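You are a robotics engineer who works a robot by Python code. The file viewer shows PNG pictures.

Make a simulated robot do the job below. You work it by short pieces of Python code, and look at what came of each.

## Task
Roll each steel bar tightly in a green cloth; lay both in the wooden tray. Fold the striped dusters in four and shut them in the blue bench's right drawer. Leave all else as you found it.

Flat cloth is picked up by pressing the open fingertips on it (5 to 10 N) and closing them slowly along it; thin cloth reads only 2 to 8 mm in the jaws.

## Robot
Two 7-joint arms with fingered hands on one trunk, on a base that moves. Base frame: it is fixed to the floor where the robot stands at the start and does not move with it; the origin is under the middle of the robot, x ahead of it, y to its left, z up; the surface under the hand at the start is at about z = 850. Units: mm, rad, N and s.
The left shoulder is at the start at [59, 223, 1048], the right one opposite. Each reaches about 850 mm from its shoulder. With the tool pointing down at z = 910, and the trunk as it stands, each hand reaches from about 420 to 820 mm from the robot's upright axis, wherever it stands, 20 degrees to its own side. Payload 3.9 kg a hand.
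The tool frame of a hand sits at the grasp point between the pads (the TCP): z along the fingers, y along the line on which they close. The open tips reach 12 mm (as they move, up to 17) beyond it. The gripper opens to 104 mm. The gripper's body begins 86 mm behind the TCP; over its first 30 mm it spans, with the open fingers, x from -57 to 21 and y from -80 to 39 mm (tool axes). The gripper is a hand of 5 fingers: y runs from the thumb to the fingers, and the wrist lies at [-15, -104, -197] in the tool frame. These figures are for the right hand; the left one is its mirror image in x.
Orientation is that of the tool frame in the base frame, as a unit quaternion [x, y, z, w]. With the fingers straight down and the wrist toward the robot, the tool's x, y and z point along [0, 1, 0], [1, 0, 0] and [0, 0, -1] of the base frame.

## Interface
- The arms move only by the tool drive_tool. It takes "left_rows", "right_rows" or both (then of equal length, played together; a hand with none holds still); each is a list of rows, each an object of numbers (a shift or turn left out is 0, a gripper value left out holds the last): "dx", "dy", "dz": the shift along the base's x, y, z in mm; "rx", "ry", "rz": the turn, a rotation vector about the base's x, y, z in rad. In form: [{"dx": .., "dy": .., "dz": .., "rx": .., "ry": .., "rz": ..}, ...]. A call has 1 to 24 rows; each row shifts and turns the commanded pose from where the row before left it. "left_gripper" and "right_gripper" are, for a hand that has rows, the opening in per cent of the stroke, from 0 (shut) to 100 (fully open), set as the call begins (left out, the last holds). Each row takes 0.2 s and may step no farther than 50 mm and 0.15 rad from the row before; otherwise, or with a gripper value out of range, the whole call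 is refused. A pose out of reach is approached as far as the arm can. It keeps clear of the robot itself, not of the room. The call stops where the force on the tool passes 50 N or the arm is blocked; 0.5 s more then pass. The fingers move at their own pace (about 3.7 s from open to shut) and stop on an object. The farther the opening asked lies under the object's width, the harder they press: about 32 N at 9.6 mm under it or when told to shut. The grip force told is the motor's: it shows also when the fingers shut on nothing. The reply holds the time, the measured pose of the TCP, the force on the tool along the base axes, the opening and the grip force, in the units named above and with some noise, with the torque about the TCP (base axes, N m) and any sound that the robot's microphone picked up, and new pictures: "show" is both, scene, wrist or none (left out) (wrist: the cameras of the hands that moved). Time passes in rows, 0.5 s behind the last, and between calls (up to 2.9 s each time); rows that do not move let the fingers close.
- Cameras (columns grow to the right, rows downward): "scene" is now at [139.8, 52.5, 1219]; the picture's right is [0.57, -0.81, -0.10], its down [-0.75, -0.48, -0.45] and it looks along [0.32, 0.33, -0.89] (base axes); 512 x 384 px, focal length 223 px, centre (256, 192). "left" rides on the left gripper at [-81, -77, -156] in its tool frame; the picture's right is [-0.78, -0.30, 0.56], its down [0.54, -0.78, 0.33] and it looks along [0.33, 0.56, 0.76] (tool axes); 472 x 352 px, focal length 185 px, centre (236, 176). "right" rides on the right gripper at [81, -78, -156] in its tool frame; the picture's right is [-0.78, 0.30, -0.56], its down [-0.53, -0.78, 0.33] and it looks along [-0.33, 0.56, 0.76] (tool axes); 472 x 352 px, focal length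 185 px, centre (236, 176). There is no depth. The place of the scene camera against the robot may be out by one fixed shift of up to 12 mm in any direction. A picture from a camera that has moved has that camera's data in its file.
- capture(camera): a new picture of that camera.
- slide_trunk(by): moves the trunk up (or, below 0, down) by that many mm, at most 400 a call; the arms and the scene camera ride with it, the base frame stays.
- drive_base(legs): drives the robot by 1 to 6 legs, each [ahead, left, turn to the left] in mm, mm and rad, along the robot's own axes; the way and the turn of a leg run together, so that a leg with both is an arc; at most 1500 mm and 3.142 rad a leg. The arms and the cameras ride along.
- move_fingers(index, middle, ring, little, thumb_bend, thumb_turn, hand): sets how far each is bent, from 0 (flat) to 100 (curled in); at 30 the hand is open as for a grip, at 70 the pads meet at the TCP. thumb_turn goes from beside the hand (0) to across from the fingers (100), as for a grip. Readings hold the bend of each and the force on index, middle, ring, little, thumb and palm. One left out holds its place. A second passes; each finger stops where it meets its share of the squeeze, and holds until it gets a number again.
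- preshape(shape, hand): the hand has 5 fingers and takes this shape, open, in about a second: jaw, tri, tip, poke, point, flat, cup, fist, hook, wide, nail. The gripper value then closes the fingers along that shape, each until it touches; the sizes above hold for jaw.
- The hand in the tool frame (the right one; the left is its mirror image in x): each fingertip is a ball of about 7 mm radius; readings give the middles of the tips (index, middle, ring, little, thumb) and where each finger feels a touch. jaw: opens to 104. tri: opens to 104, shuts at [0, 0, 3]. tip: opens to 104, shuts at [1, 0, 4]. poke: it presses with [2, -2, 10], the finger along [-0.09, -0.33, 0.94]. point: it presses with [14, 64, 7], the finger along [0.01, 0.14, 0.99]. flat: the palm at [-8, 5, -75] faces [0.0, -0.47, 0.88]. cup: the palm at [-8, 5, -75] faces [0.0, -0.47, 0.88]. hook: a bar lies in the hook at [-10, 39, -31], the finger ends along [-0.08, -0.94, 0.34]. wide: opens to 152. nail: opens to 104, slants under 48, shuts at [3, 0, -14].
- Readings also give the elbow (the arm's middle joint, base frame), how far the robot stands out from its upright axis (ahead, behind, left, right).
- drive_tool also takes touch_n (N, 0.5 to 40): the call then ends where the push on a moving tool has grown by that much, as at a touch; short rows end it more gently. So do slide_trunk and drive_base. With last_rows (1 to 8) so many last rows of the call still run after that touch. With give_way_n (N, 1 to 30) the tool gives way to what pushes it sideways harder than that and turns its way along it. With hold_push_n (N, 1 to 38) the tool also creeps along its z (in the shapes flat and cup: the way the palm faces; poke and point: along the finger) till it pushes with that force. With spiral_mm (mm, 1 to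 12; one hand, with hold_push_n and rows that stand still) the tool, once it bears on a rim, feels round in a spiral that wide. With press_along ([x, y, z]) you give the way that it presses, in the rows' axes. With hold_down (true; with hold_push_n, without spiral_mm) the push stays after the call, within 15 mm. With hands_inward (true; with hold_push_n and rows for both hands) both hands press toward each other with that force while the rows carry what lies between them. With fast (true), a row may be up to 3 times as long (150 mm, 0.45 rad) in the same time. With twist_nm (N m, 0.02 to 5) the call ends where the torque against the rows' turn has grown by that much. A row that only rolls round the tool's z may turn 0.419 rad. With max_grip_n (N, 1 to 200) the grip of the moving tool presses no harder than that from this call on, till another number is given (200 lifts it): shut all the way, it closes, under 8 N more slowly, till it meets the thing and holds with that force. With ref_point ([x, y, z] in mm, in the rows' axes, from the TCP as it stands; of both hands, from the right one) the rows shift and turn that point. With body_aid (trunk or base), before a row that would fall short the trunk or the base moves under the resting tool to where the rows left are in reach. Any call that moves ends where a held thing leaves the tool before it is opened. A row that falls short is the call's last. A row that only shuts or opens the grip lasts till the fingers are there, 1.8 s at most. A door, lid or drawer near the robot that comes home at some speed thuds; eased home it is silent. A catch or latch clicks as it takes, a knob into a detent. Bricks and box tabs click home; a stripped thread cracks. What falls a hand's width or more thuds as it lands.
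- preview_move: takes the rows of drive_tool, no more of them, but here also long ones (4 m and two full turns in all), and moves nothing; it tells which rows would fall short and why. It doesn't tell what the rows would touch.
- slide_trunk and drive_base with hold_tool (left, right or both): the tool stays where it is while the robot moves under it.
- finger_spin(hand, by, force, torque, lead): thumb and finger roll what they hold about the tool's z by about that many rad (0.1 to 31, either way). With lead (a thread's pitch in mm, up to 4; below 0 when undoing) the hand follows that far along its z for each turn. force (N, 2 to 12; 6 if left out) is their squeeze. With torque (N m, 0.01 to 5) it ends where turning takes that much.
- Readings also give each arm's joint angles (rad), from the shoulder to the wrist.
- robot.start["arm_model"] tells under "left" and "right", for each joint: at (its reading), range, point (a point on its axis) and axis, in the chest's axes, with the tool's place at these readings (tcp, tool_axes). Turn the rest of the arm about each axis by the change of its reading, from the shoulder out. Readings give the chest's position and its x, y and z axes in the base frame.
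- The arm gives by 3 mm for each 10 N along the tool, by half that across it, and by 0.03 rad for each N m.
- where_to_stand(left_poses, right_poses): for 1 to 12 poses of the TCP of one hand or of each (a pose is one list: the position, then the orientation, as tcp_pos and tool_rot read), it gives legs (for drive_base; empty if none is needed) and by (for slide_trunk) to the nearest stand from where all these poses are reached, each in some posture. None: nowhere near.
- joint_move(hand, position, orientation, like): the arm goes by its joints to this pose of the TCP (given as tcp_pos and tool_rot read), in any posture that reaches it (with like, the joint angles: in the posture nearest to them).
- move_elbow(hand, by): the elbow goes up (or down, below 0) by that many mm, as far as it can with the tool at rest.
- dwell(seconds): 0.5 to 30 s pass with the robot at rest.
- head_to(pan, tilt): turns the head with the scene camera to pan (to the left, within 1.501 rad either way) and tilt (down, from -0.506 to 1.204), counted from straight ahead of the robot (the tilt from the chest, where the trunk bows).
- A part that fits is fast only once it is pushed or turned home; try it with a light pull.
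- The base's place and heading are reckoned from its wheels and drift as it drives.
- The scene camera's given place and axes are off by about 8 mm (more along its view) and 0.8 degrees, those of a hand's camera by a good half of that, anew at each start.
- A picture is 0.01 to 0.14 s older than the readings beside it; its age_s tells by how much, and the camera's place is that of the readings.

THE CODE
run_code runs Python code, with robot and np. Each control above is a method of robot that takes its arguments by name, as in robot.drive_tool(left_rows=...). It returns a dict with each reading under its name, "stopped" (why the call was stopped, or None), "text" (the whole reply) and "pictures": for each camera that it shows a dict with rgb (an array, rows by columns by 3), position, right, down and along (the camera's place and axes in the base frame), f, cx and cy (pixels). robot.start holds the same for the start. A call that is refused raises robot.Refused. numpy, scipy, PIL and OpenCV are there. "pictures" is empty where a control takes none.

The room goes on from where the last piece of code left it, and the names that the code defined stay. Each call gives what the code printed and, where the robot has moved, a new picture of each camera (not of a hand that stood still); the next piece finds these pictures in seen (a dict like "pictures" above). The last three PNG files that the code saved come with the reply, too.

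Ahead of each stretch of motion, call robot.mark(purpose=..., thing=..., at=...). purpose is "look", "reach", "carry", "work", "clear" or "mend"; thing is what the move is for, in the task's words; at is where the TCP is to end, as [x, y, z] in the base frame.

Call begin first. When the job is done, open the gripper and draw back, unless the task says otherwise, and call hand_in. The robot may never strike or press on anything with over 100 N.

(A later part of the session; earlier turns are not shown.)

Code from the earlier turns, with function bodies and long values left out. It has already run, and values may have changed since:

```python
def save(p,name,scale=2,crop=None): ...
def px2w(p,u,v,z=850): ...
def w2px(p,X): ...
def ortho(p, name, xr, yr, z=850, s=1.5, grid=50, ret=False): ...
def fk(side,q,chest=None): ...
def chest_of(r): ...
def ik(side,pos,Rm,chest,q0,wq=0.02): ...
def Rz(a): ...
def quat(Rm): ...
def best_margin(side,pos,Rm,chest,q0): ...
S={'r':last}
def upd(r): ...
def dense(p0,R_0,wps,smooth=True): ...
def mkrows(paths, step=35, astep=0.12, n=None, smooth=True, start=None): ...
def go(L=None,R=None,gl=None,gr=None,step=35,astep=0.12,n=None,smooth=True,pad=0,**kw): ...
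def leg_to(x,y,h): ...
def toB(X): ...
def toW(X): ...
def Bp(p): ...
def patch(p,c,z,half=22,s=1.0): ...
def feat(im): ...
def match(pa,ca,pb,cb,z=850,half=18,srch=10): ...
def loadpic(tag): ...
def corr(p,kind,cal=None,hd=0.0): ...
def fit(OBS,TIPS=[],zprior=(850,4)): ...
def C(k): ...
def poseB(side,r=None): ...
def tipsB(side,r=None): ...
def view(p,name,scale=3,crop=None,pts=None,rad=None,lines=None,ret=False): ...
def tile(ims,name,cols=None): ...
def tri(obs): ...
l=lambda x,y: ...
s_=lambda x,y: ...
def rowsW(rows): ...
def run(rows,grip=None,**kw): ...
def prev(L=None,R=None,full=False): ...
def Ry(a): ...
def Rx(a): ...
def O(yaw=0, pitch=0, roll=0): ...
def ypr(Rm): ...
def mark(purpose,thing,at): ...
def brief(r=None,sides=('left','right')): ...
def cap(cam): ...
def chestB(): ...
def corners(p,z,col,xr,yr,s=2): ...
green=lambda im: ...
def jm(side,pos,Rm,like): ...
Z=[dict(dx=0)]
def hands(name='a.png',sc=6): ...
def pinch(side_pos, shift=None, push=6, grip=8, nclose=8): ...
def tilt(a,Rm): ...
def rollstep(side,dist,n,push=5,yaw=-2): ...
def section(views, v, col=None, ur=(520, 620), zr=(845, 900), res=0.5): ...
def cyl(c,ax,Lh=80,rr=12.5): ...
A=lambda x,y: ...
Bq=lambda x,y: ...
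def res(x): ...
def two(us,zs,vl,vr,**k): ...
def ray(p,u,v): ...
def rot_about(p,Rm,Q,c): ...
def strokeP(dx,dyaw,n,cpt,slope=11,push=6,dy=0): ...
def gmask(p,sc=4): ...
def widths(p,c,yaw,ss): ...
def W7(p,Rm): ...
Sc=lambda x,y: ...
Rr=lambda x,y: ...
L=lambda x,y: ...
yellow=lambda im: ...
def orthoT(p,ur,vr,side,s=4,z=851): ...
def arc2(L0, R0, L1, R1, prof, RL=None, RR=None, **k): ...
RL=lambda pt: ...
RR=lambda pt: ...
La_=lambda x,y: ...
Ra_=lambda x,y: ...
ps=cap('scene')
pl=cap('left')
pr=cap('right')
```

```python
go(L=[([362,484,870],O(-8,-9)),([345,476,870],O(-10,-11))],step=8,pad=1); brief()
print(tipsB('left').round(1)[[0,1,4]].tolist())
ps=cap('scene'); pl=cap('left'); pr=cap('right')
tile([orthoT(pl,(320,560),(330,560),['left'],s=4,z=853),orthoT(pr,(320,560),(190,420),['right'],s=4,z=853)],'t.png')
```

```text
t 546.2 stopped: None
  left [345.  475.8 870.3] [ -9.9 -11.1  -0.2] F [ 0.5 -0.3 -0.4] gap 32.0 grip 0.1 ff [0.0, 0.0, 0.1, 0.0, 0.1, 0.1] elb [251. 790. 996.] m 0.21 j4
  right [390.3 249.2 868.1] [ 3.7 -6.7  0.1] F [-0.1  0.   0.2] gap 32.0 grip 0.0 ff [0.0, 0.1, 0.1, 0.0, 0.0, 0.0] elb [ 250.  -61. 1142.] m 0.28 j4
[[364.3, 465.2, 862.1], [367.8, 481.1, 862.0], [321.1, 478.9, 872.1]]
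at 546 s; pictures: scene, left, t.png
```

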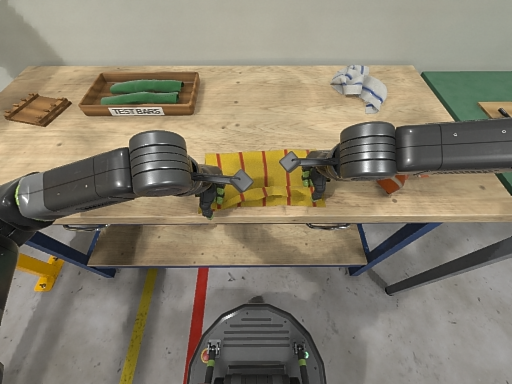

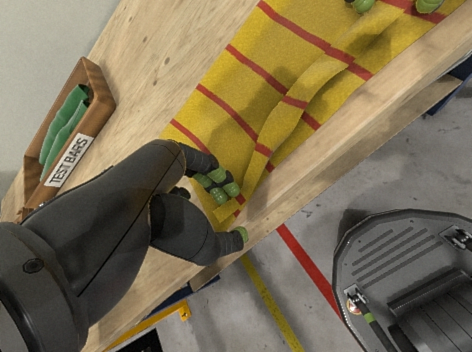

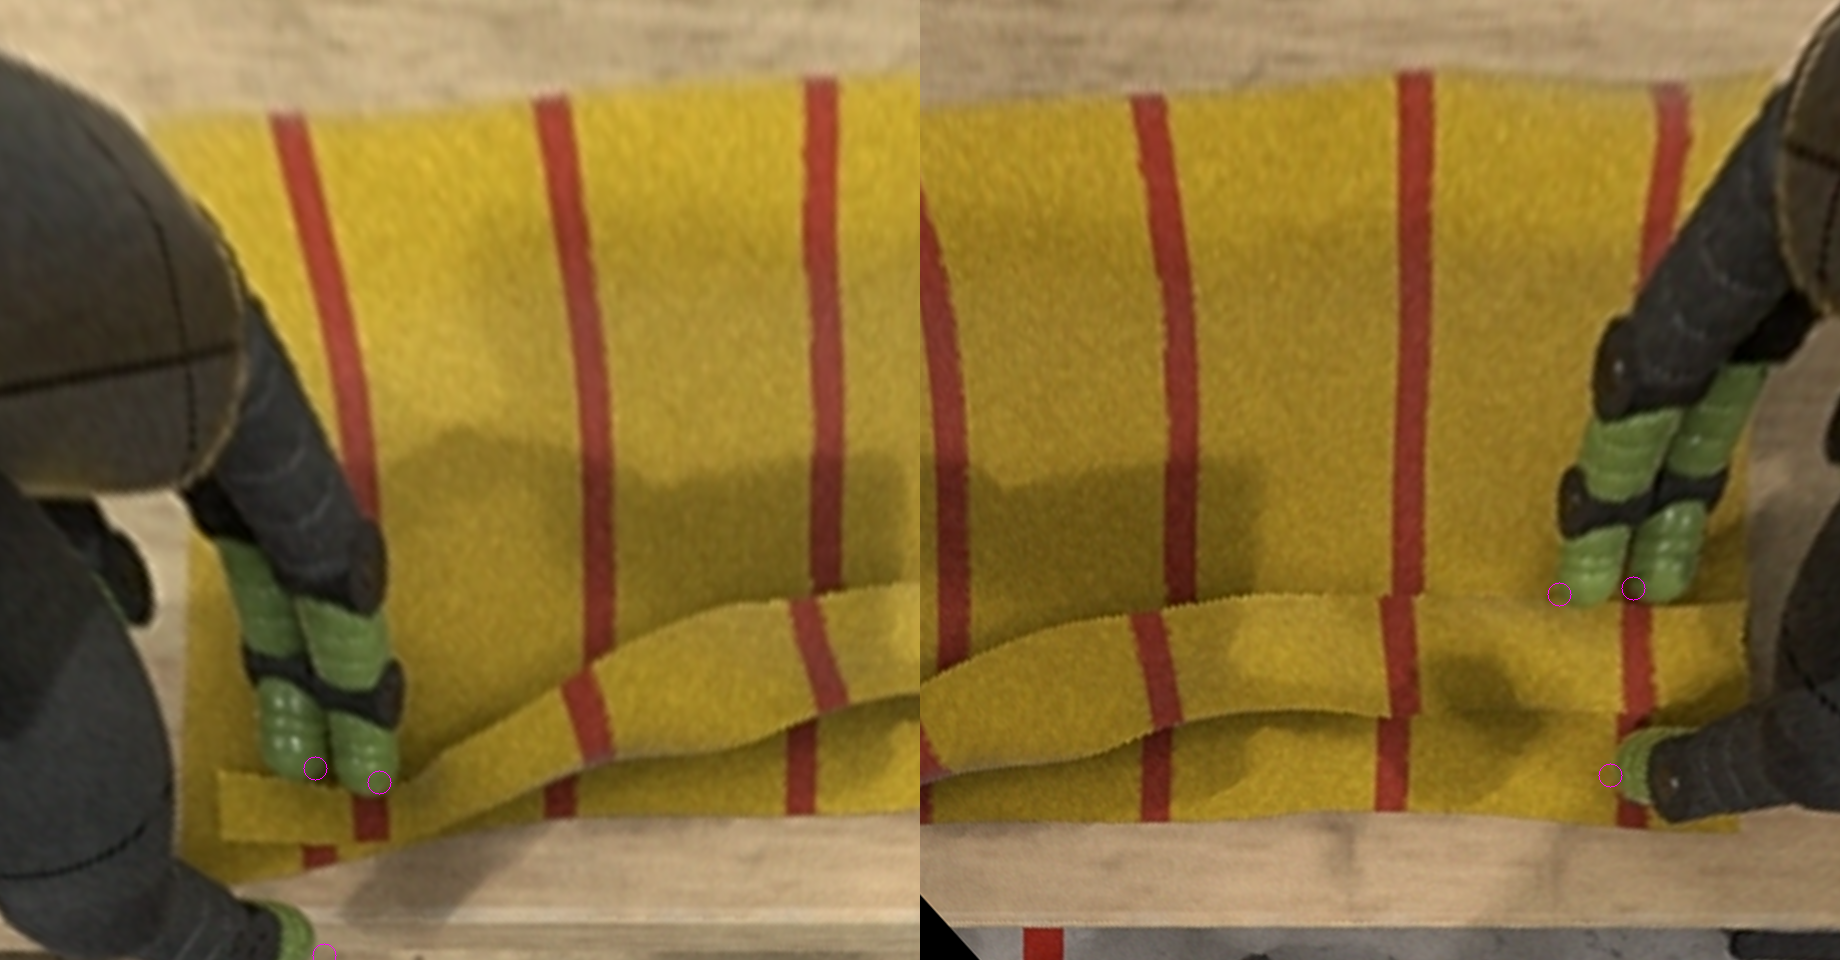

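```python
go(L=[([350,474,880],O(-10,-5)),([385,468,880],O(-8,0))],R=[([394,250,880],O(4,-3)),([418,256,880],O(4,0))],gl=14,gr=14,step=12,pad=2); brief()
print(tipsB('left').round(1)[[0,1,4]].tolist(),tipsB('right').round(1)[[0,1,4]].tolist())
ps=cap('scene'); pl=cap('left'); pr=cap('right')
tile([orthoT(pl,(320,560),(330,560),['left'],s=4,z=854),orthoT(pr,(320,560),(190,420),['right'],s=4,z=854)],'t.png')
```

```text
t 547.9 stopped: None
  left [384.9 468.3 880.4] [-8.   0.   0.2] F [ 0.3  0.  -0.4] gap 14.3 grip 0.1 ff [0.0, 0.0, 0.1, 0.0, 0.1, 0.1] elb [254. 788. 999.] m 0.22 j4
  right [418.1 256.2 879.9] [ 4.1 -0.1  0.1] F [0.  0.  0.1] gap 12.9 grip 0.2 ff [0.0, 0.1, 0.1, 0.0, 0.0, 0.1] elb [ 254.  -56. 1145.] m 0.30 j4
[[397.3, 457.5, 876.7], [400.3, 475.1, 876.2], [370.1, 469.9, 877.0]] [[431.3, 264.8, 875.1], [432.4, 248.2, 875.7], [404.3, 255.4, 876.8]]
at 548 s; pictures: scene, right, left, t.png
```

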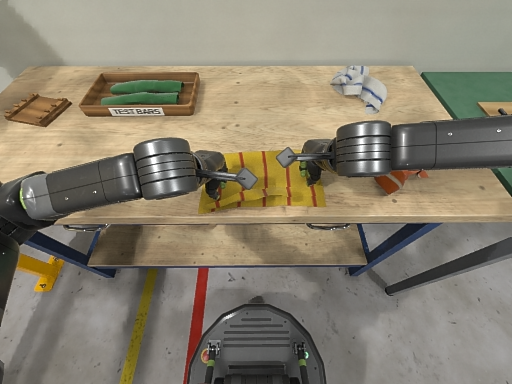

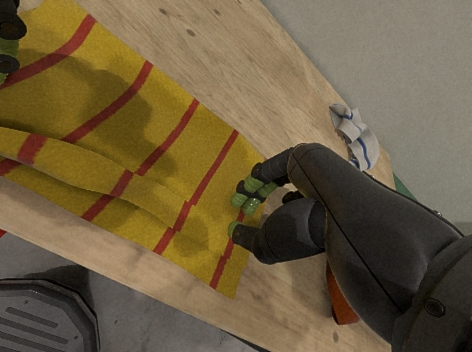

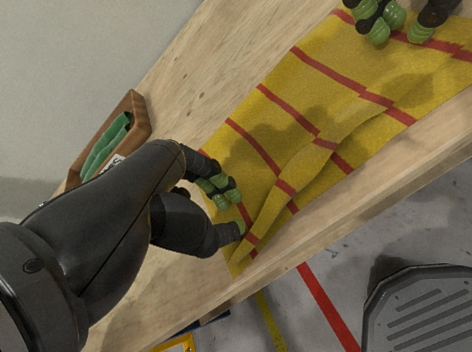

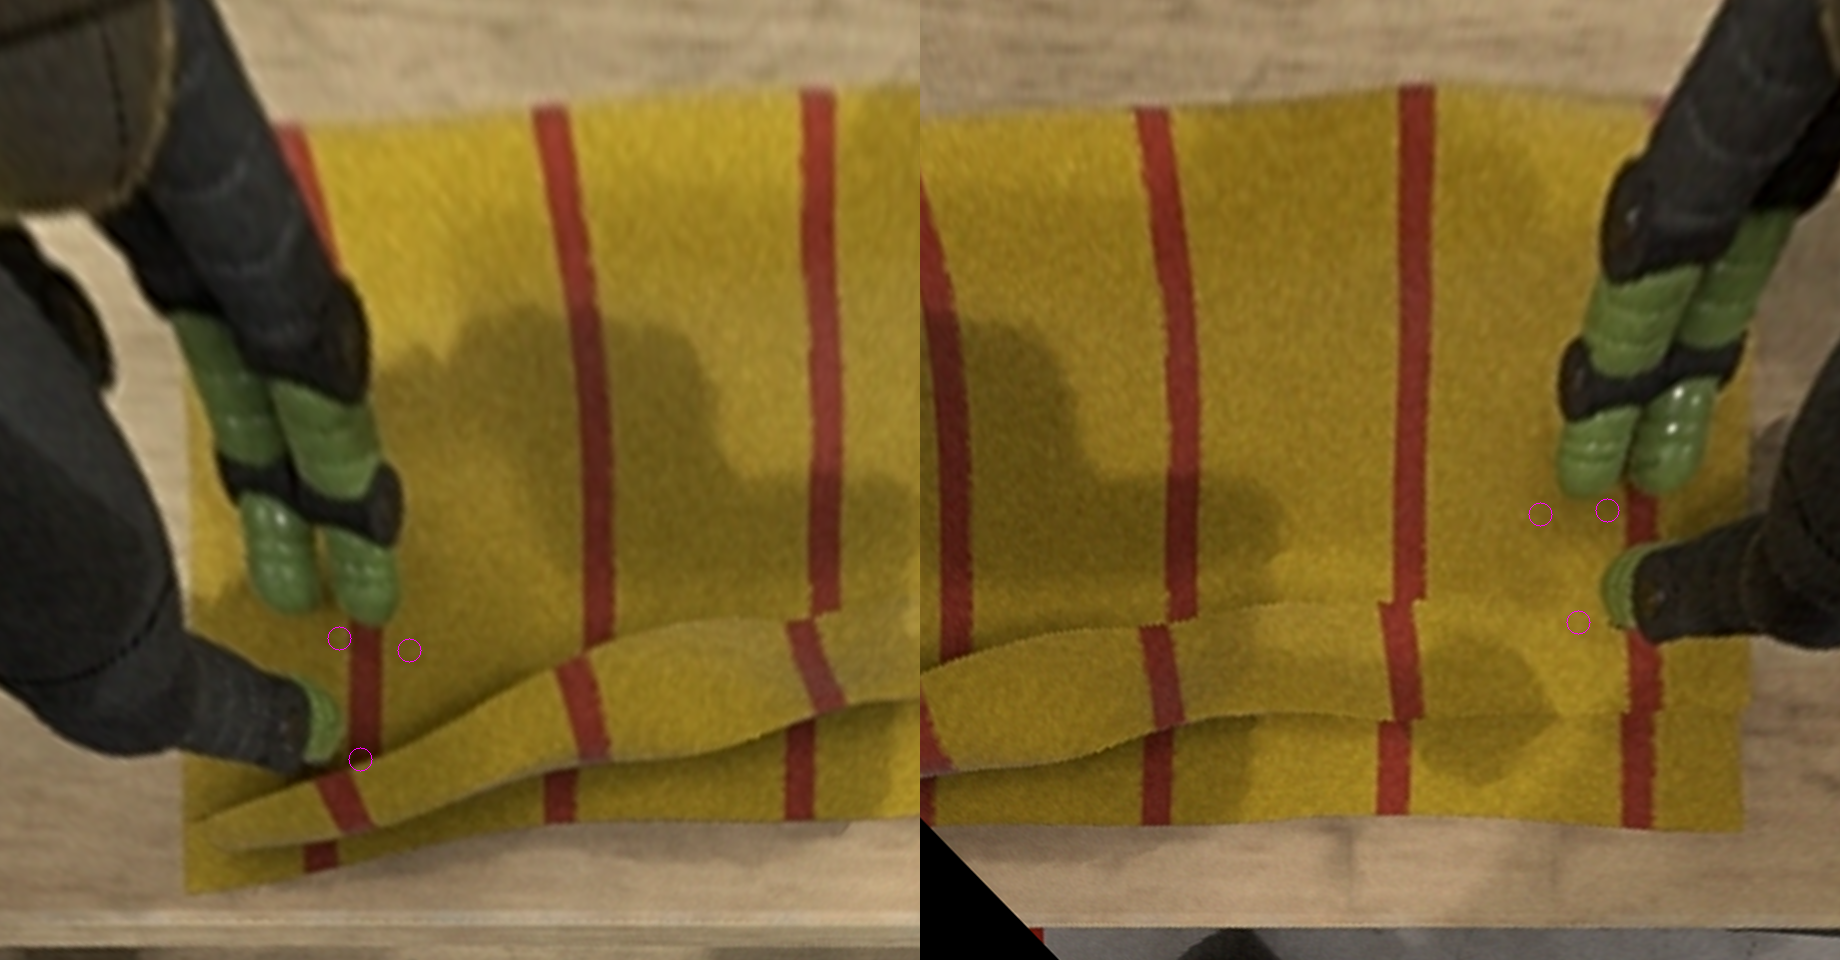

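```python
go(L=[([387,468,866],O(-8,0))],R=[([418,256,867],O(4,0))],step=8)
run({'left':Z*4,'right':Z*4},hold_push_n=4); brief()
run({'left':[dict(dx=-2.8,dy=0.4)]*7+Z*4,'right':[dict(dx=-2.8,dy=-0.2)]*10+Z},{'left':53,'right':68},hold_push_n=4); brief()
print(tipsB('left').round(1)[[0,1,4]].tolist(),tipsB('right').round(1)[[0,1,4]].tolist())
ps=cap('scene'); pl=cap('left'); pr=cap('right')
tile([orthoT(pl,(320,560),(330,560),['left'],s=4,z=854),orthoT(pr,(320,560),(190,420),['right'],s=4,z=854)],'t.png')
```

```text
t 550.0 stopped: None
  left [386.8 467.7 863.2] [-8.   0.1  0.1] F [-0.1 -0.5  4.5] gap 14.6 grip 0.1 ff [0.1, 0.0, 0.0, 0.0, 0.1, 0.0] elb [249. 789. 990.] m 0.24 j4
  right [417.6 256.5 863.3] [ 4.1 -0.1  0.2] F [-0.2  0.3  4.2] gap 13.9 grip 0.1 ff [0.0, 0.0, 0.0, 0.0, 0.1, 0.0] elb [ 256.  -54. 1135.] m 0.31 j4
t 552.8 stopped: None
  left [368.3 470.  863.4] [-8.   0.2  0.2] F [ 1.9 -0.9  5.4] gap 31.3 grip 1.0 ff [0.0, 0.0, 0.0, 0.0, 0.0, 0.1] elb [244. 792. 987.] m 0.17 j4
  right [390.5 254.1 862.3] [4.1 0.3 0.2] F [1.5 0.6 4.1] gap 42.8 grip 0.7 ff [0.0, 0.0, 0.0, 0.0, 0.0, 0.0] elb [ 251.  -61. 1131.] m 0.21 j4
[[391.4, 457.7, 859.4], [390.4, 476.1, 859.2], [346.4, 473.1, 860.7]] [[414.8, 265.0, 858.6], [420.3, 248.8, 858.9], [362.3, 251.6, 858.5]]
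at 553 s; pictures: scene, right, left, t.png
```

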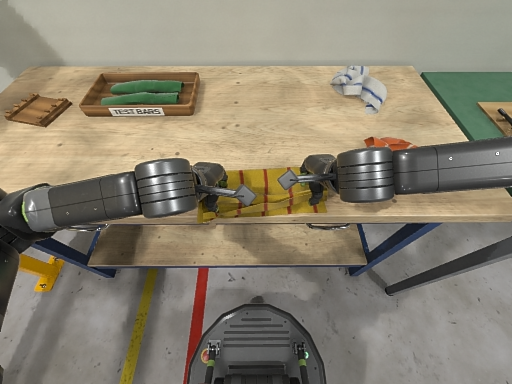

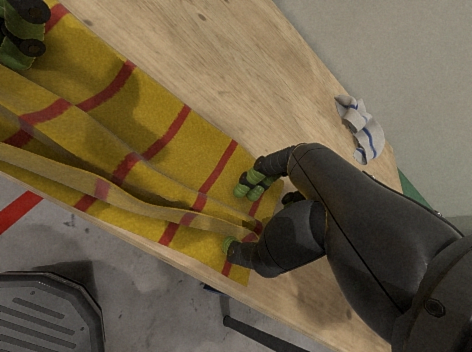

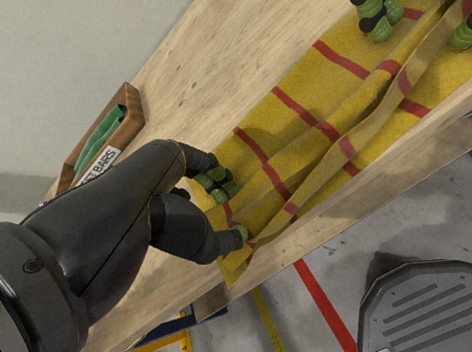

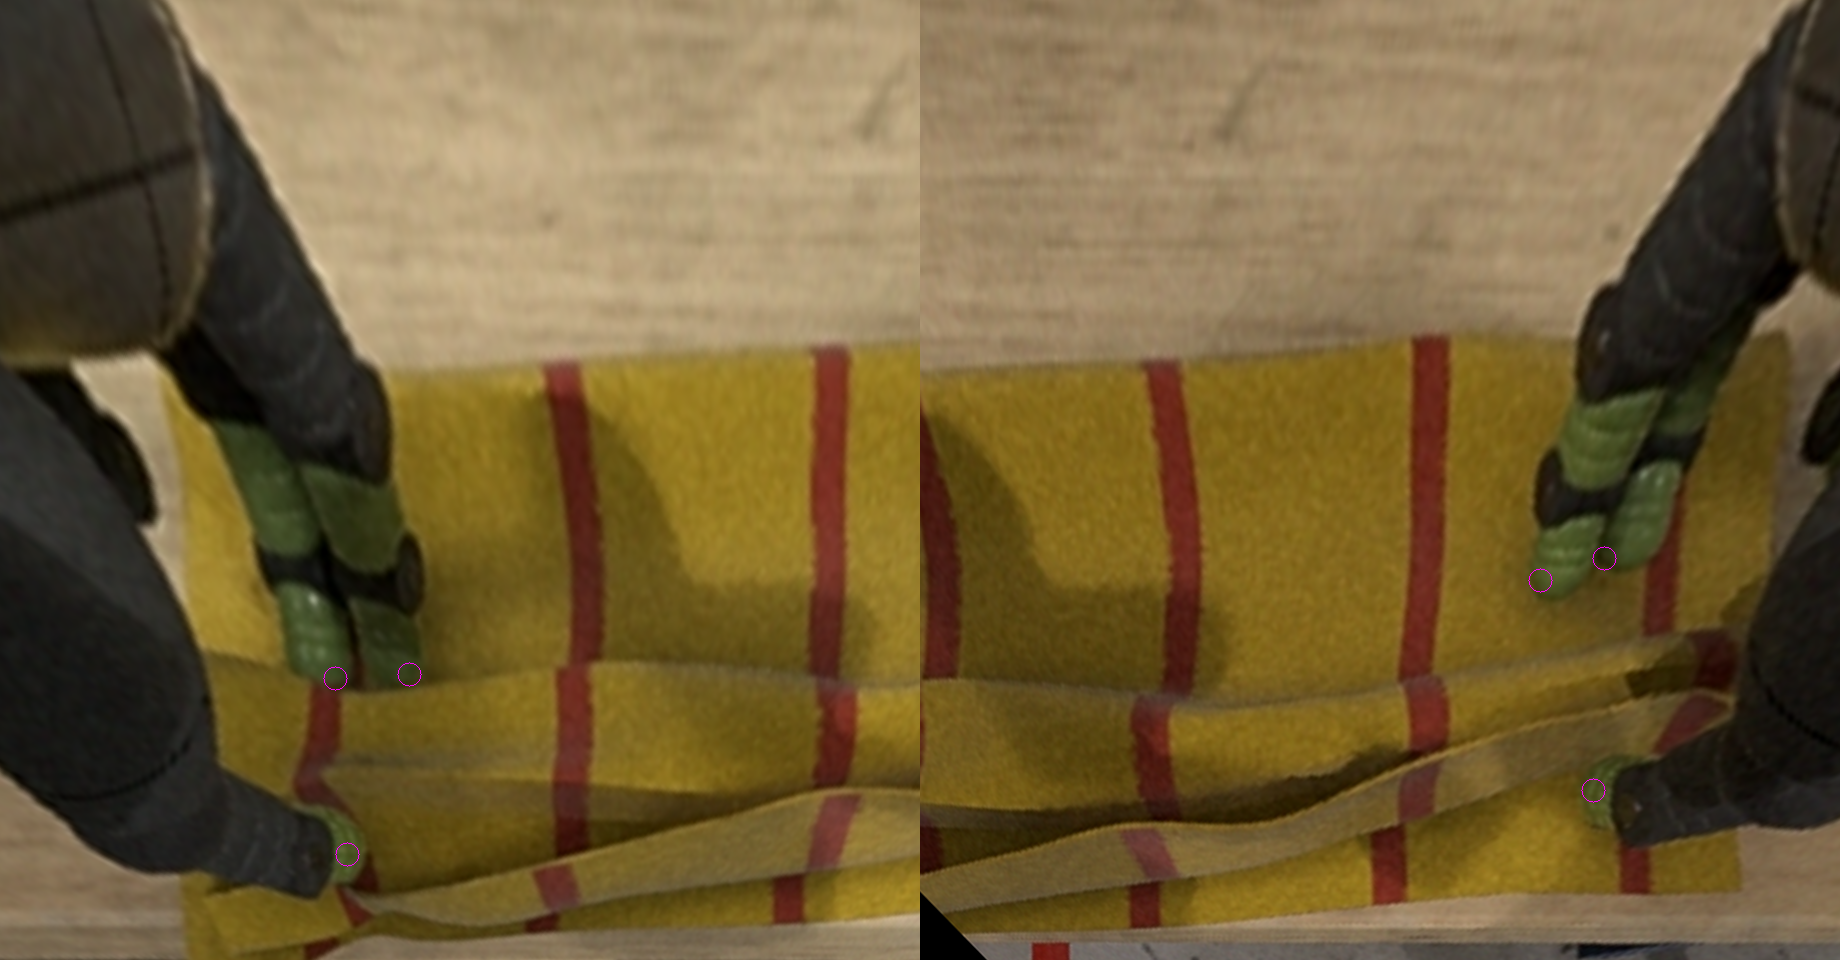

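```python
print(S['r']['text'])
mark('mend','yellow striped duster',[440,500,920])
go(L=[([372,471,885],None),([440,510,925],O(-8,8))],R=[([394,254,885],None),([450,230,925],O(6,8))],step=20); brief()
ps=cap('scene'); pl=cap('left'); pr=cap('right')
view(ps,'s.png',8,crop=(185,140,335,230))
tile([view(pl,None,2,ret=True),view(pr,None,2,ret=True)],'t.png')
```

```text
t: 552.8
left_tcp_pos: [258.5, 538.3, 863.4]
left_tool_rot: [0.679, 0.734, 0.002, 0.0]
left_wrist_force: [2.1, -0.5, 5.4]
left_torque: [0.0, 0.05, -0.02]
left_finger_gap: 31.3
left_grip_force: 1.0
left_shape: tri
left_bend: [56.0, 59.0, 96.0, 98.0, 58.0, 100.0]
left_finger forces: [0.0, 0.0, 0.0, 0.0, 0.0, 0.1]
left_fingertips: [[-9.0, 24.5, 4.0], [9.1, 21.0, 4.3], [25.3, -7.0, -57.8], [36.4, -8.1, -64.4], [0.0, -22.2, 2.6]]
left_joint angles: [1.159, 0.674, -1.239, 2.342, 0.635, -1.7, 1.295]
left_elbow: [68.0, 826.0, 987.0]
right_tcp_pos: [326.6, 332.2, 862.3]
right_tool_rot: [0.598, 0.801, 0.003, 0.0]
right_wrist_force: [1.3, 0.9, 4.1]
right_torque: [0.03, -0.07, 0.0]
right_finger_gap: 42.8
right_grip_force: 0.7
right_shape: tri
right_bend: [56.0, 52.0, 97.0, 98.0, 52.0, 100.0]
right_finger forces: [0.0, 0.0, 0.0, 0.0, 0.0, 0.0]
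right_fingertips: [[9.1, 25.0, 3.9], [-7.4, 29.4, 3.5], [-24.8, -7.9, -57.6], [-36.8, -6.7, -64.5], [-0.5, -28.3, 3.7]]
right_joint angles: [1.77, 0.784, -1.887, 2.304, 0.792, -1.312, 1.616]
right_elbow: [258.0, -6.0, 1131.0]
left joints allow a turn about the tool's z of: [4.363, -1.396]
right joints allow a turn about the tool's z of: [1.571, -4.189]
trunk travel left (down, up): [-230.0, 162.0]
robot x, y, heading: [-109.8, 363.9, 0.218]
stands out: [490.0, 400.0, 480.0, 510.0]
chest position: [-113.3, 364.0, 1114.4]
chest axes: [[0.9726, 0.2121, -0.0951], [-0.2131, 0.977, 0.0002], [0.093, 0.02, 0.9955]]
head pan, tilt: [0.0, 0.899]
t 554.6 stopped: None
  left [439.5 510.8 923.2] [-8.   7.9 -0.4] F [ 0.3 -0.1 -0.1] gap 54.4 grip 0.0 ff [0.1, 0.1, 0.0, 0.0, 0.0, 0.0] elb [ 231.  825. 1018.] m 0.27 j4
  right [449.1 230.4 923.3] [ 5.9  7.5 -0.1] F [0.1 0.3 0.1] gap 70.7 grip 0.0 ff [0.0, 0.0, 0.0, 0.1, 0.1, 0.0] elb [ 228.  -82. 1153.] m 0.30 j4
at 555 s; pictures: scene, right, left, s.png, t.png
```

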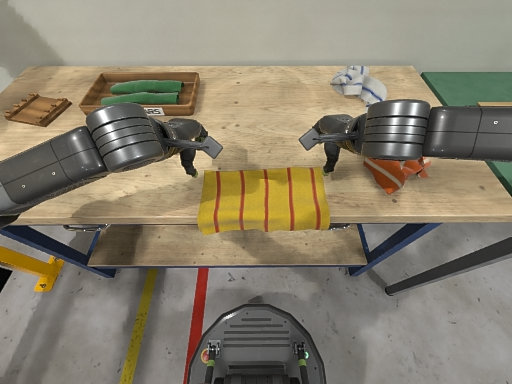

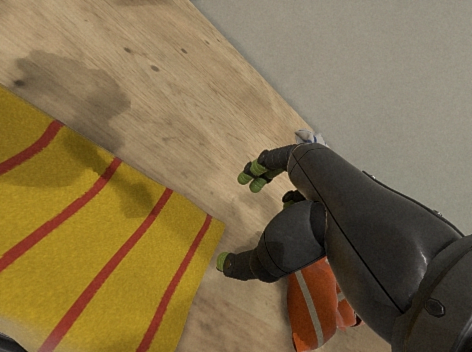

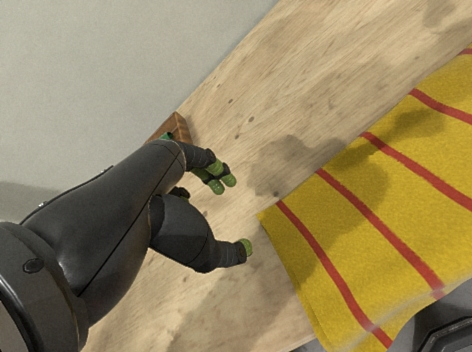

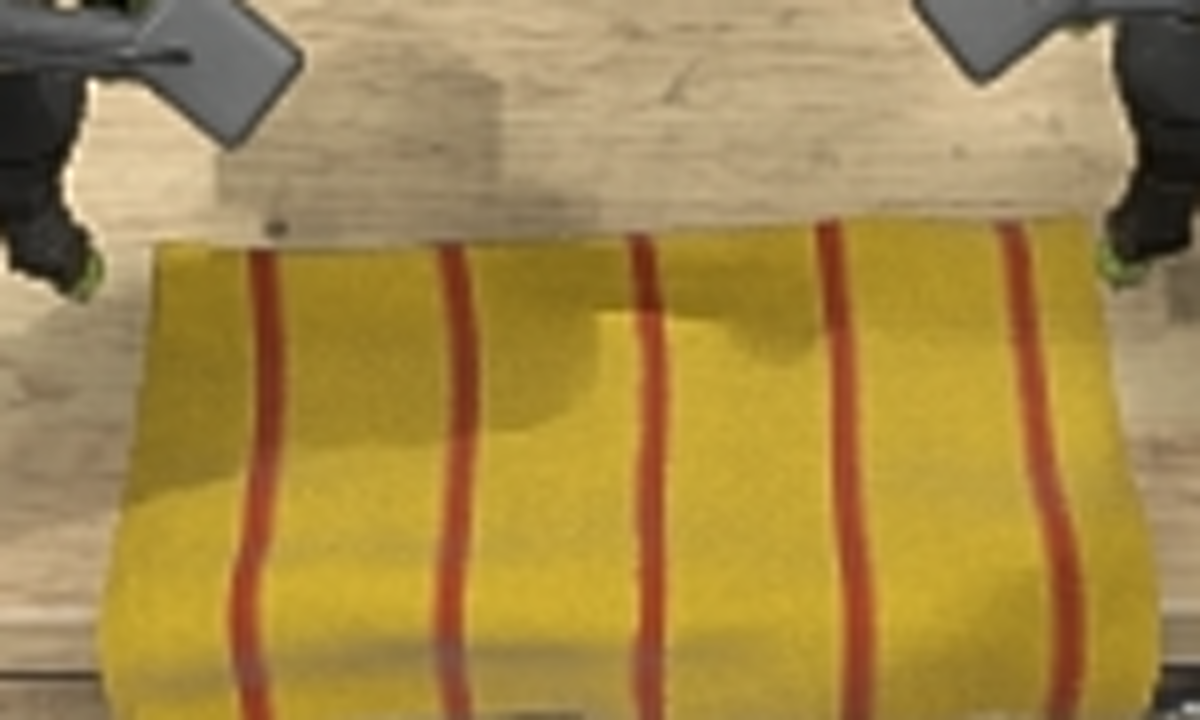

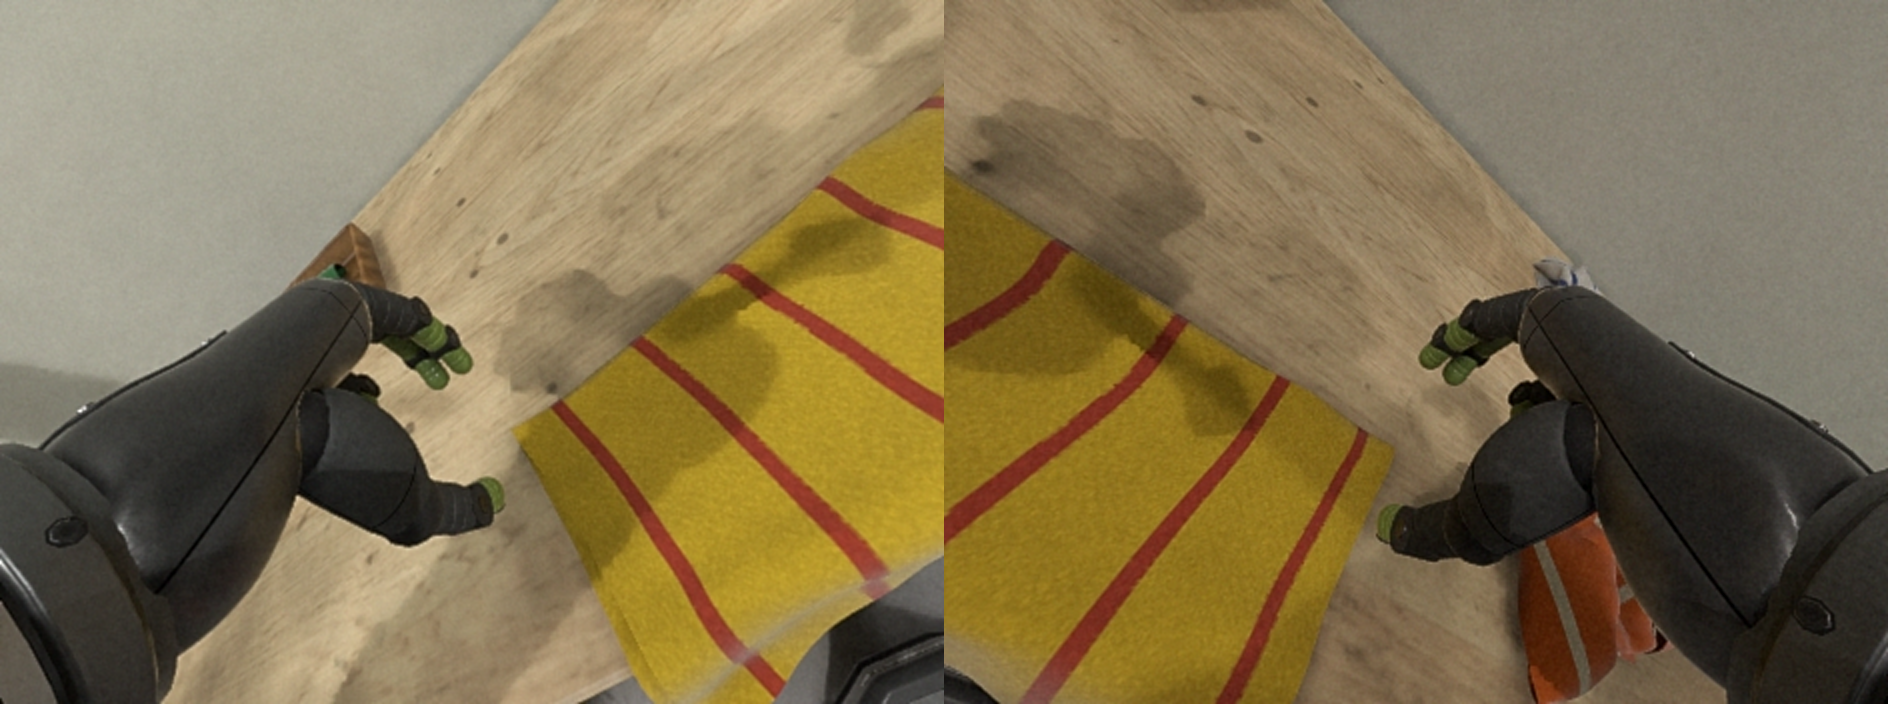

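```python
mark('mend','yellow striped duster',[515,462,863])
go(L=[([428,487,890],O(-4,0.3)),([425,485,866],O(-3,0.3))],R=[([434,252,890],O(3,0.7)),([432,255,866],O(3,0.7))],gl=24,gr=24,step=12,pad=2); brief()
run({'left':Z*3,'right':Z*3},hold_push_n=3)
run({'left':[dict(dx=9.5,dy=-2)]*10,'right':[dict(dx=8.8,dy=-2)]*10},hold_push_n=3); brief()
ps=cap('scene'); pl=cap('left'); pr=cap('right')
tile([orthoT(pl,(340,600),(330,560),['left'],s=4,z=853),orthoT(pr,(340,600),(160,390),['right'],s=4,z=853)],'t.png')
ortho(ps,'o1.png',(320,620),(160,560),z=853,s=3,grid=20)
```

```text
t 557.0 stopped: None
  left [424.4 484.5 865.6] [-3.   0.   0.2] F [-0.1 -0.4  0.2] gap 25.5 grip 0.0 ff [0.0, 0.0, 0.0, 0.0, 0.0, 0.0] elb [250. 791. 992.] m 0.34 j4
  right [431.7 254.8 865.9] [2.8 0.8 0.1] F [0.2 0.4 0. ] gap 24.8 grip 0.1 ff [0.1, 0.1, 0.1, 0.0, 0.1, 0.0] elb [ 258.  -53. 1134.] m 0.34 j4
t 560.8 stopped: None
  left [519.  464.5 863.9] [-3.2  0.2  0.3] F [-0.5 -0.2  2.2] gap 23.5 grip 0.0 ff [0.0, 0.0, 0.0, 0.0, 0.0, 0.0] elb [280. 748. 997.] m 0.51 j6
  right [519.5 235.  862.9] [2.9 0.7 0.1] F [-0.6 -0.2  4.4] gap 24.8 grip 0.1 ff [0.0, 0.0, 0.0, 0.0, 0.0, 0.0] elb [ 266.  -42. 1126.] m 0.67 j4
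at 561 s; pictures: scene, right, left, t.png, o1.png
```

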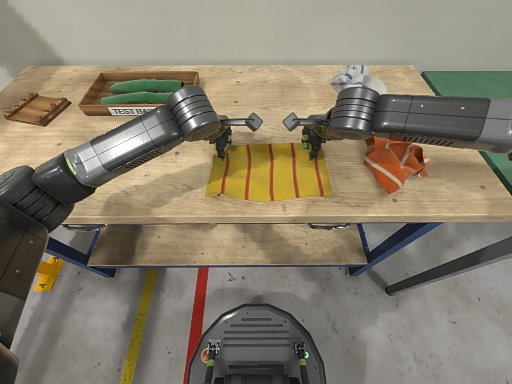

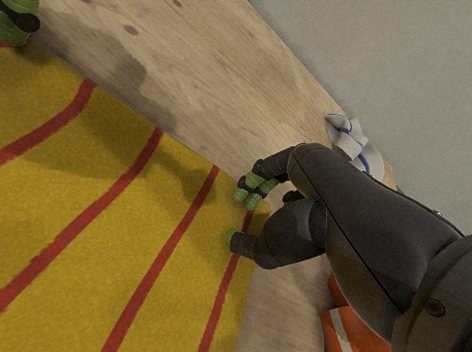

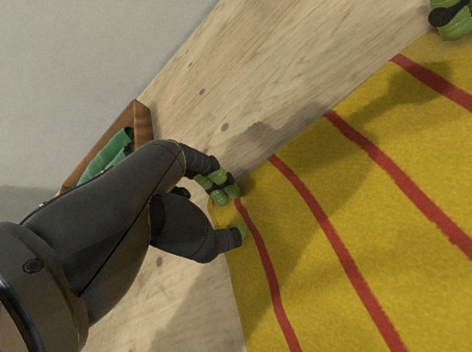

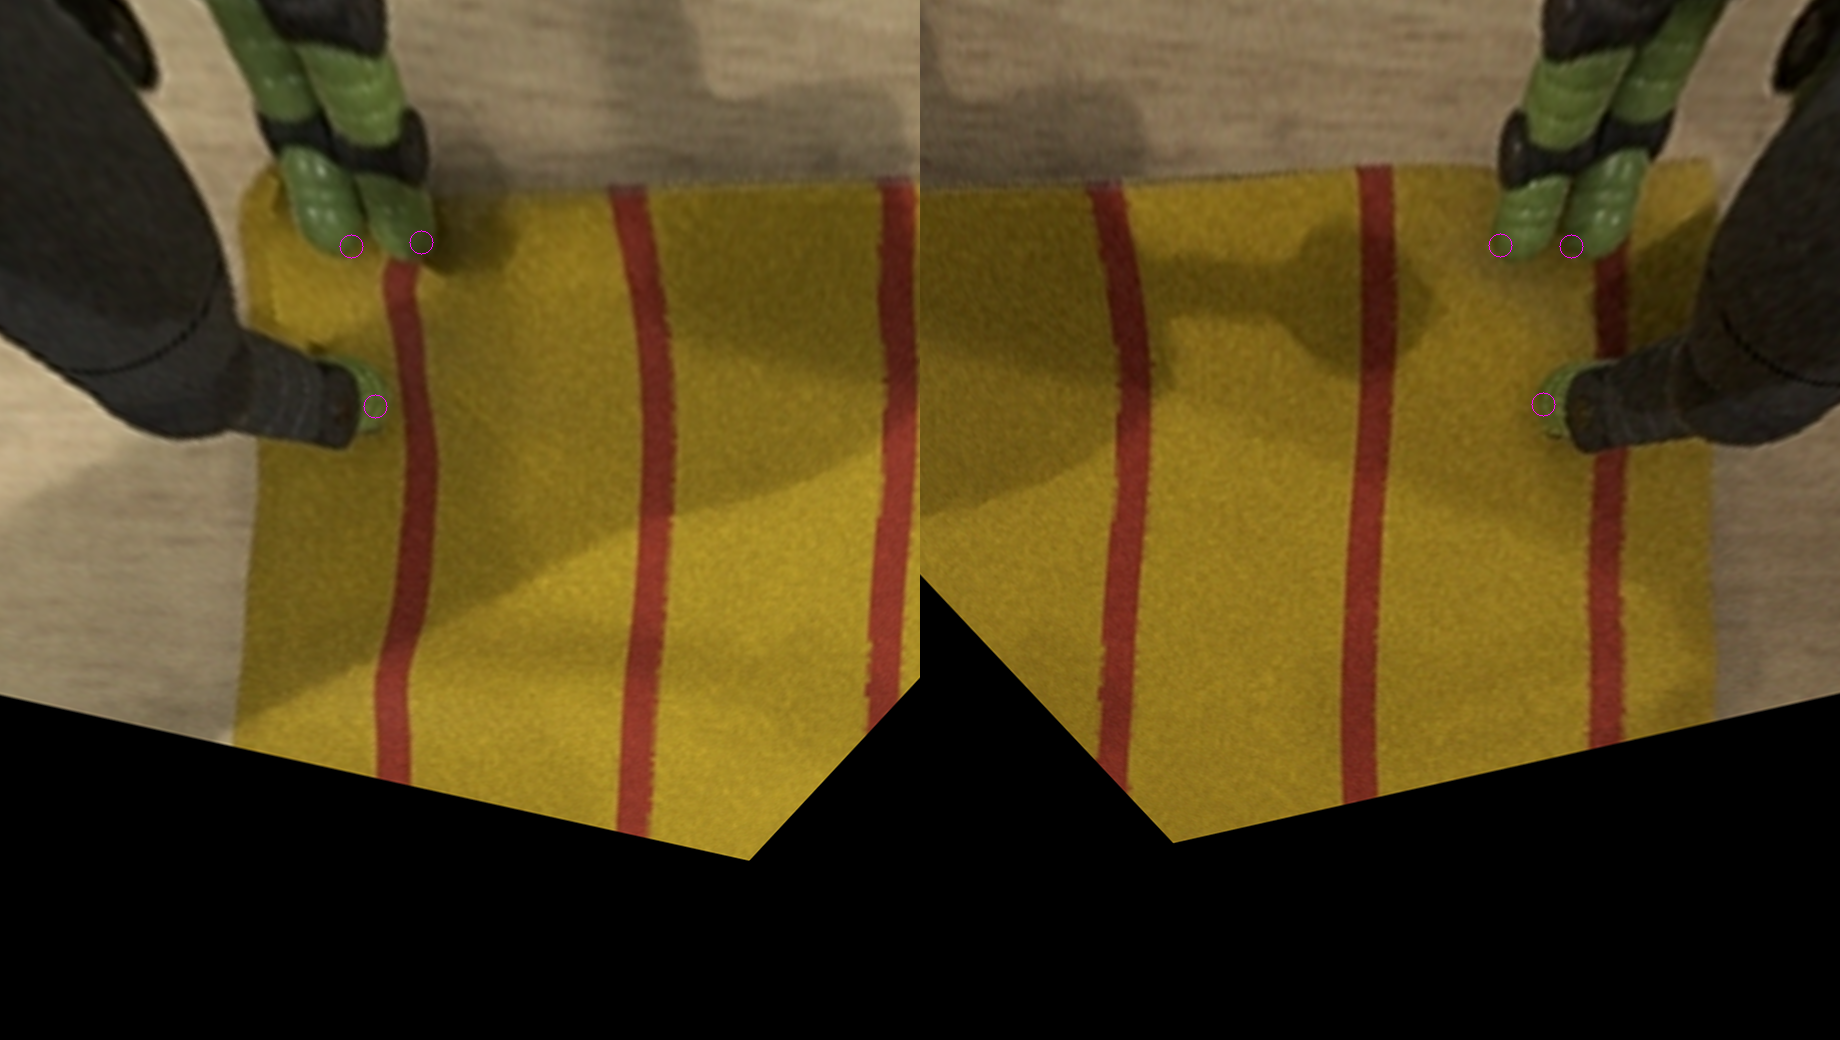

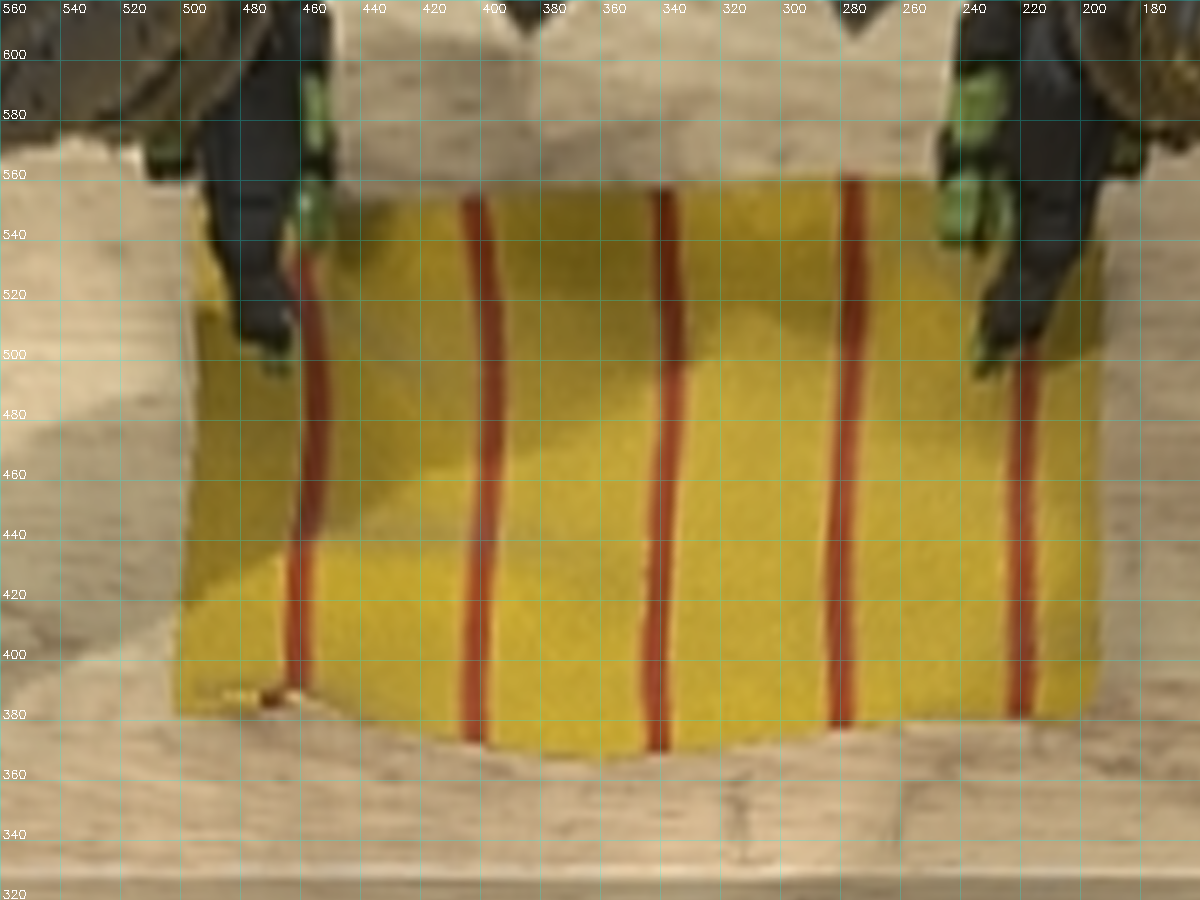

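```python
mark('reach','yellow striped duster',[398,219,864])
go(L=[([515,462,895],O(-8,0)),([400,380,915],O(-60,0))],R=[([516,232,895],O(8,0)),([495,215,915],O(70,0))],gl=24,gr=24,step=30); 
w=toW([20,379,0]); upd(robot.drive_base(legs=[leg_to(w[0],w[1],0.217)])); brief()
prev(L=[([400,219,880],O(-90,0)),([400,350,990],O(-90,20)),([400,470,885],O(-90,40))]); prev(R=[([537,219,880],O(90,0)),([537,350,990],O(90,-12)),([537,470,885],O(90,-25))])
ps=cap('scene'); pl=cap('left'); pr=cap('right')
ortho(pr,'o1.png',(340,600),(150,390),z=854,s=4,grid=20)
```

```text
t 565.3 stopped: None
  left [449.  380.3 913.9] [-59.7   0.3  -0.1] F [ 0.5 -0.8  0.1] gap 25.8 grip 0.0 ff [0.1, 0.1, 0.0, 0.1, 0.0, 0.0] elb [ 329.  756. 1014.] m 0.50 j4
  right [544.1 214.6 913.9] [70.   0.3  0. ] F [0.  0.  0.1] gap 23.8 grip 0.1 ff [0.0, 0.0, 0.0, 0.0, 0.1, 0.0] elb [ 284.  -79. 1121.] m 0.91 j4
PREV: every row is in reach
PREV: every row is in reach
at 565 s; pictures: scene, right, left, o1.png
```

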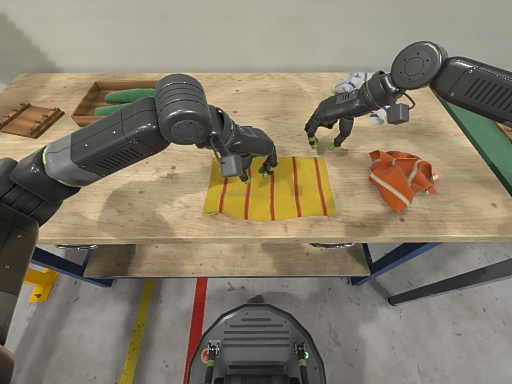

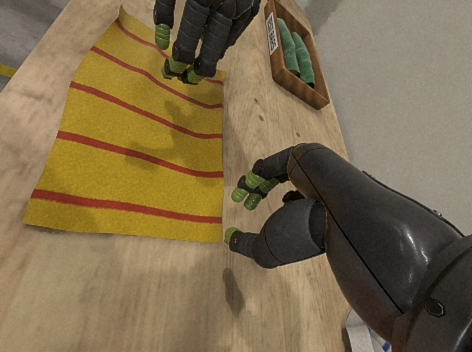

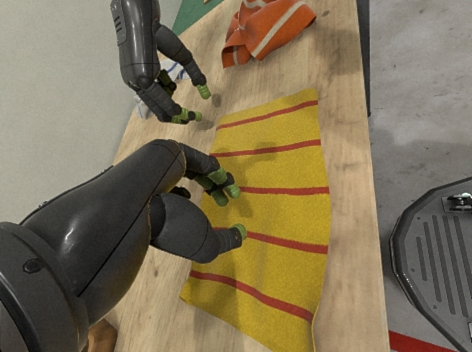

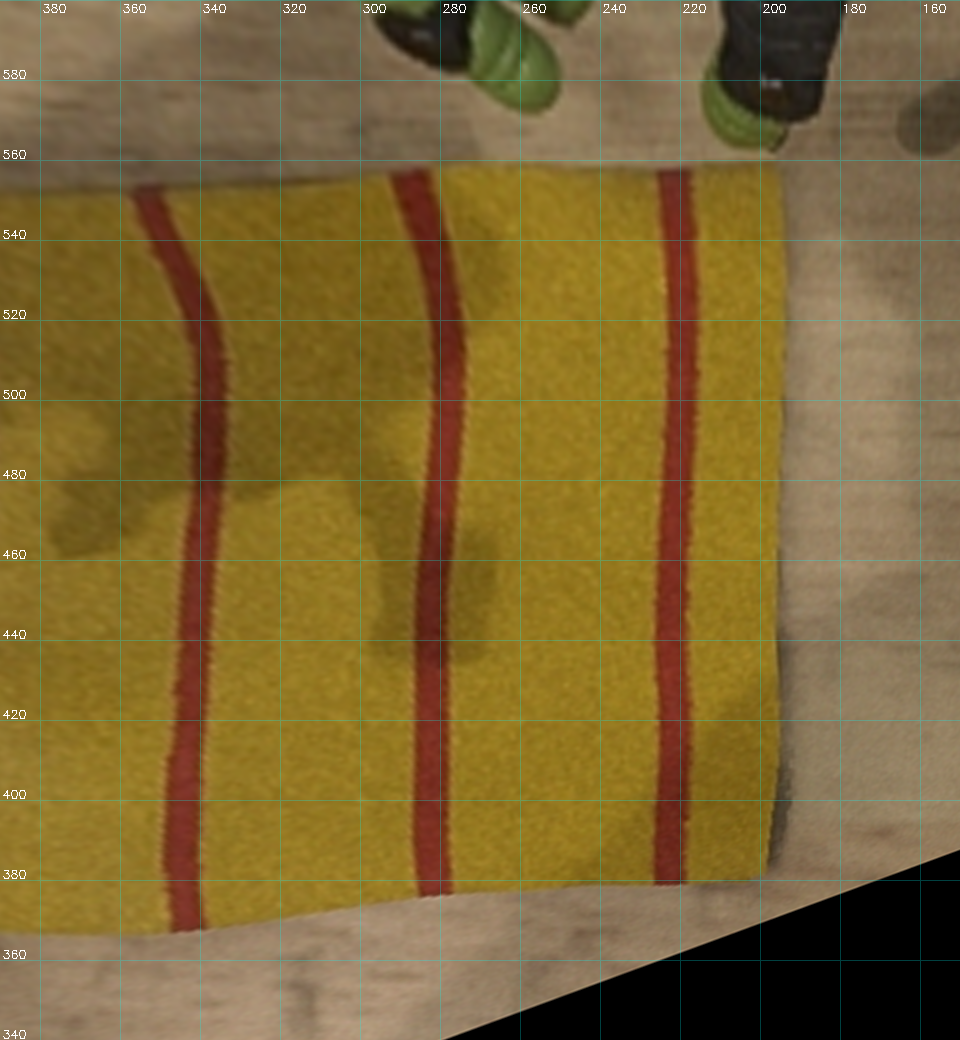

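```python
go(L=[([410,240,895],O(-88,0.3)),([404,221,878],O(-90,0.3)),([404,221,866],O(-90,0.3))],R=[([539,220,895],O(88,0.7)),([537,221,878],O(90,0.7)),([537,221,866],O(90,0.7))],step=22); brief()
mark('work','yellow striped duster',[470,460,880])
pinch({'left':(0,10),'right':(0,10)},push=7,grip=11)
pL=poseB('left',S['r'])[0]; pR=poseB('right',S['r'])[0]
go(L=[(pL+[0,3,14],None),(pL+[0,14,40],None)],R=[(pR+[0,3,14],None),(pR+[0,14,40],None)],step=12); brief()
ps=cap('scene'); pl=cap('left'); pr=cap('right')
tile([view(pl,None,2,ret=True),view(pr,None,2,ret=True),view(ps,None,5,crop=(185,110,375,235),ret=True)],'t3.png',2)
```

```text
t 567.6 stopped: None
  left [404.3 221.2 865.5] [-89.9   0.3  -0. ] F [ 0.7 -0.6  0.1] gap 25.8 grip 0.0 ff [0.0, 0.0, 0.0, 0.1, 0.1, 0.1] elb [360. 617. 991.] m 0.50 j2
  right [537.3 221.  865.9] [90.1  0.9  0. ] F [0.3 0.  0.6] gap 23.8 grip 0.0 ff [0.0, 0.0, 0.0, 0.0, 0.0, 0.0] elb [ 303.  -58. 1090.] m 0.78 j5
t 571.1 stopped: None
  left [404.4 229.8 864. ] [-89.9   0.5   0.1] F [ 0.7 -1.6  7.1] gap 0.0 grip 11.2 ff [0.0, 0.0, 0.0, 0.0, 0.0, 0.1] elb [359. 625. 988.] m 0.53 j2
  right [537.9 230.9 861.2] [90.   1.1 -0.2] F [ 0.2 -0.3  8.1] gap 8.5 grip 11.7 ff [0.0, 0.1, 0.0, 0.0, 0.0, 0.0] elb [ 307.  -52. 1086.] m 0.79 j5
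  tips left [[-7.6, 0.8, 3.6], [9.0, 7.6, 5.0], [24.8, -8.2, -61.4], [36.6, -7.4, -68.2], [1.2, -5.8, 4.1]]
  tips right [[8.0, 8.1, 2.8], [-9.5, 5.9, 0.7], [-25.1, -4.0, -66.3], [-36.3, -5.2, -71.2], [0.7, -6.0, 0.0]]
t 573.2 stopped: None
  left [404.6 245.8 899.8] [-90.    0.2  -0.1] F [ 0.9 -0.7 -0.5] gap 0.0 grip 10.8 ff [0.0, 0.0, 0.0, 0.0, 0.1, 0.0] elb [ 364.  635. 1006.] m 0.56 j2
  right [538.1 245.8 897.1] [90.   0.9  0. ] F [ 0.1 -0.   0.6] gap 6.1 grip 11.1 ff [0.1, 0.0, 0.0, 0.0, 0.0, 0.1] elb [ 312.  -47. 1100.] m 0.80 j5
at 574 s; pictures: scene, right, left, t3.png
```

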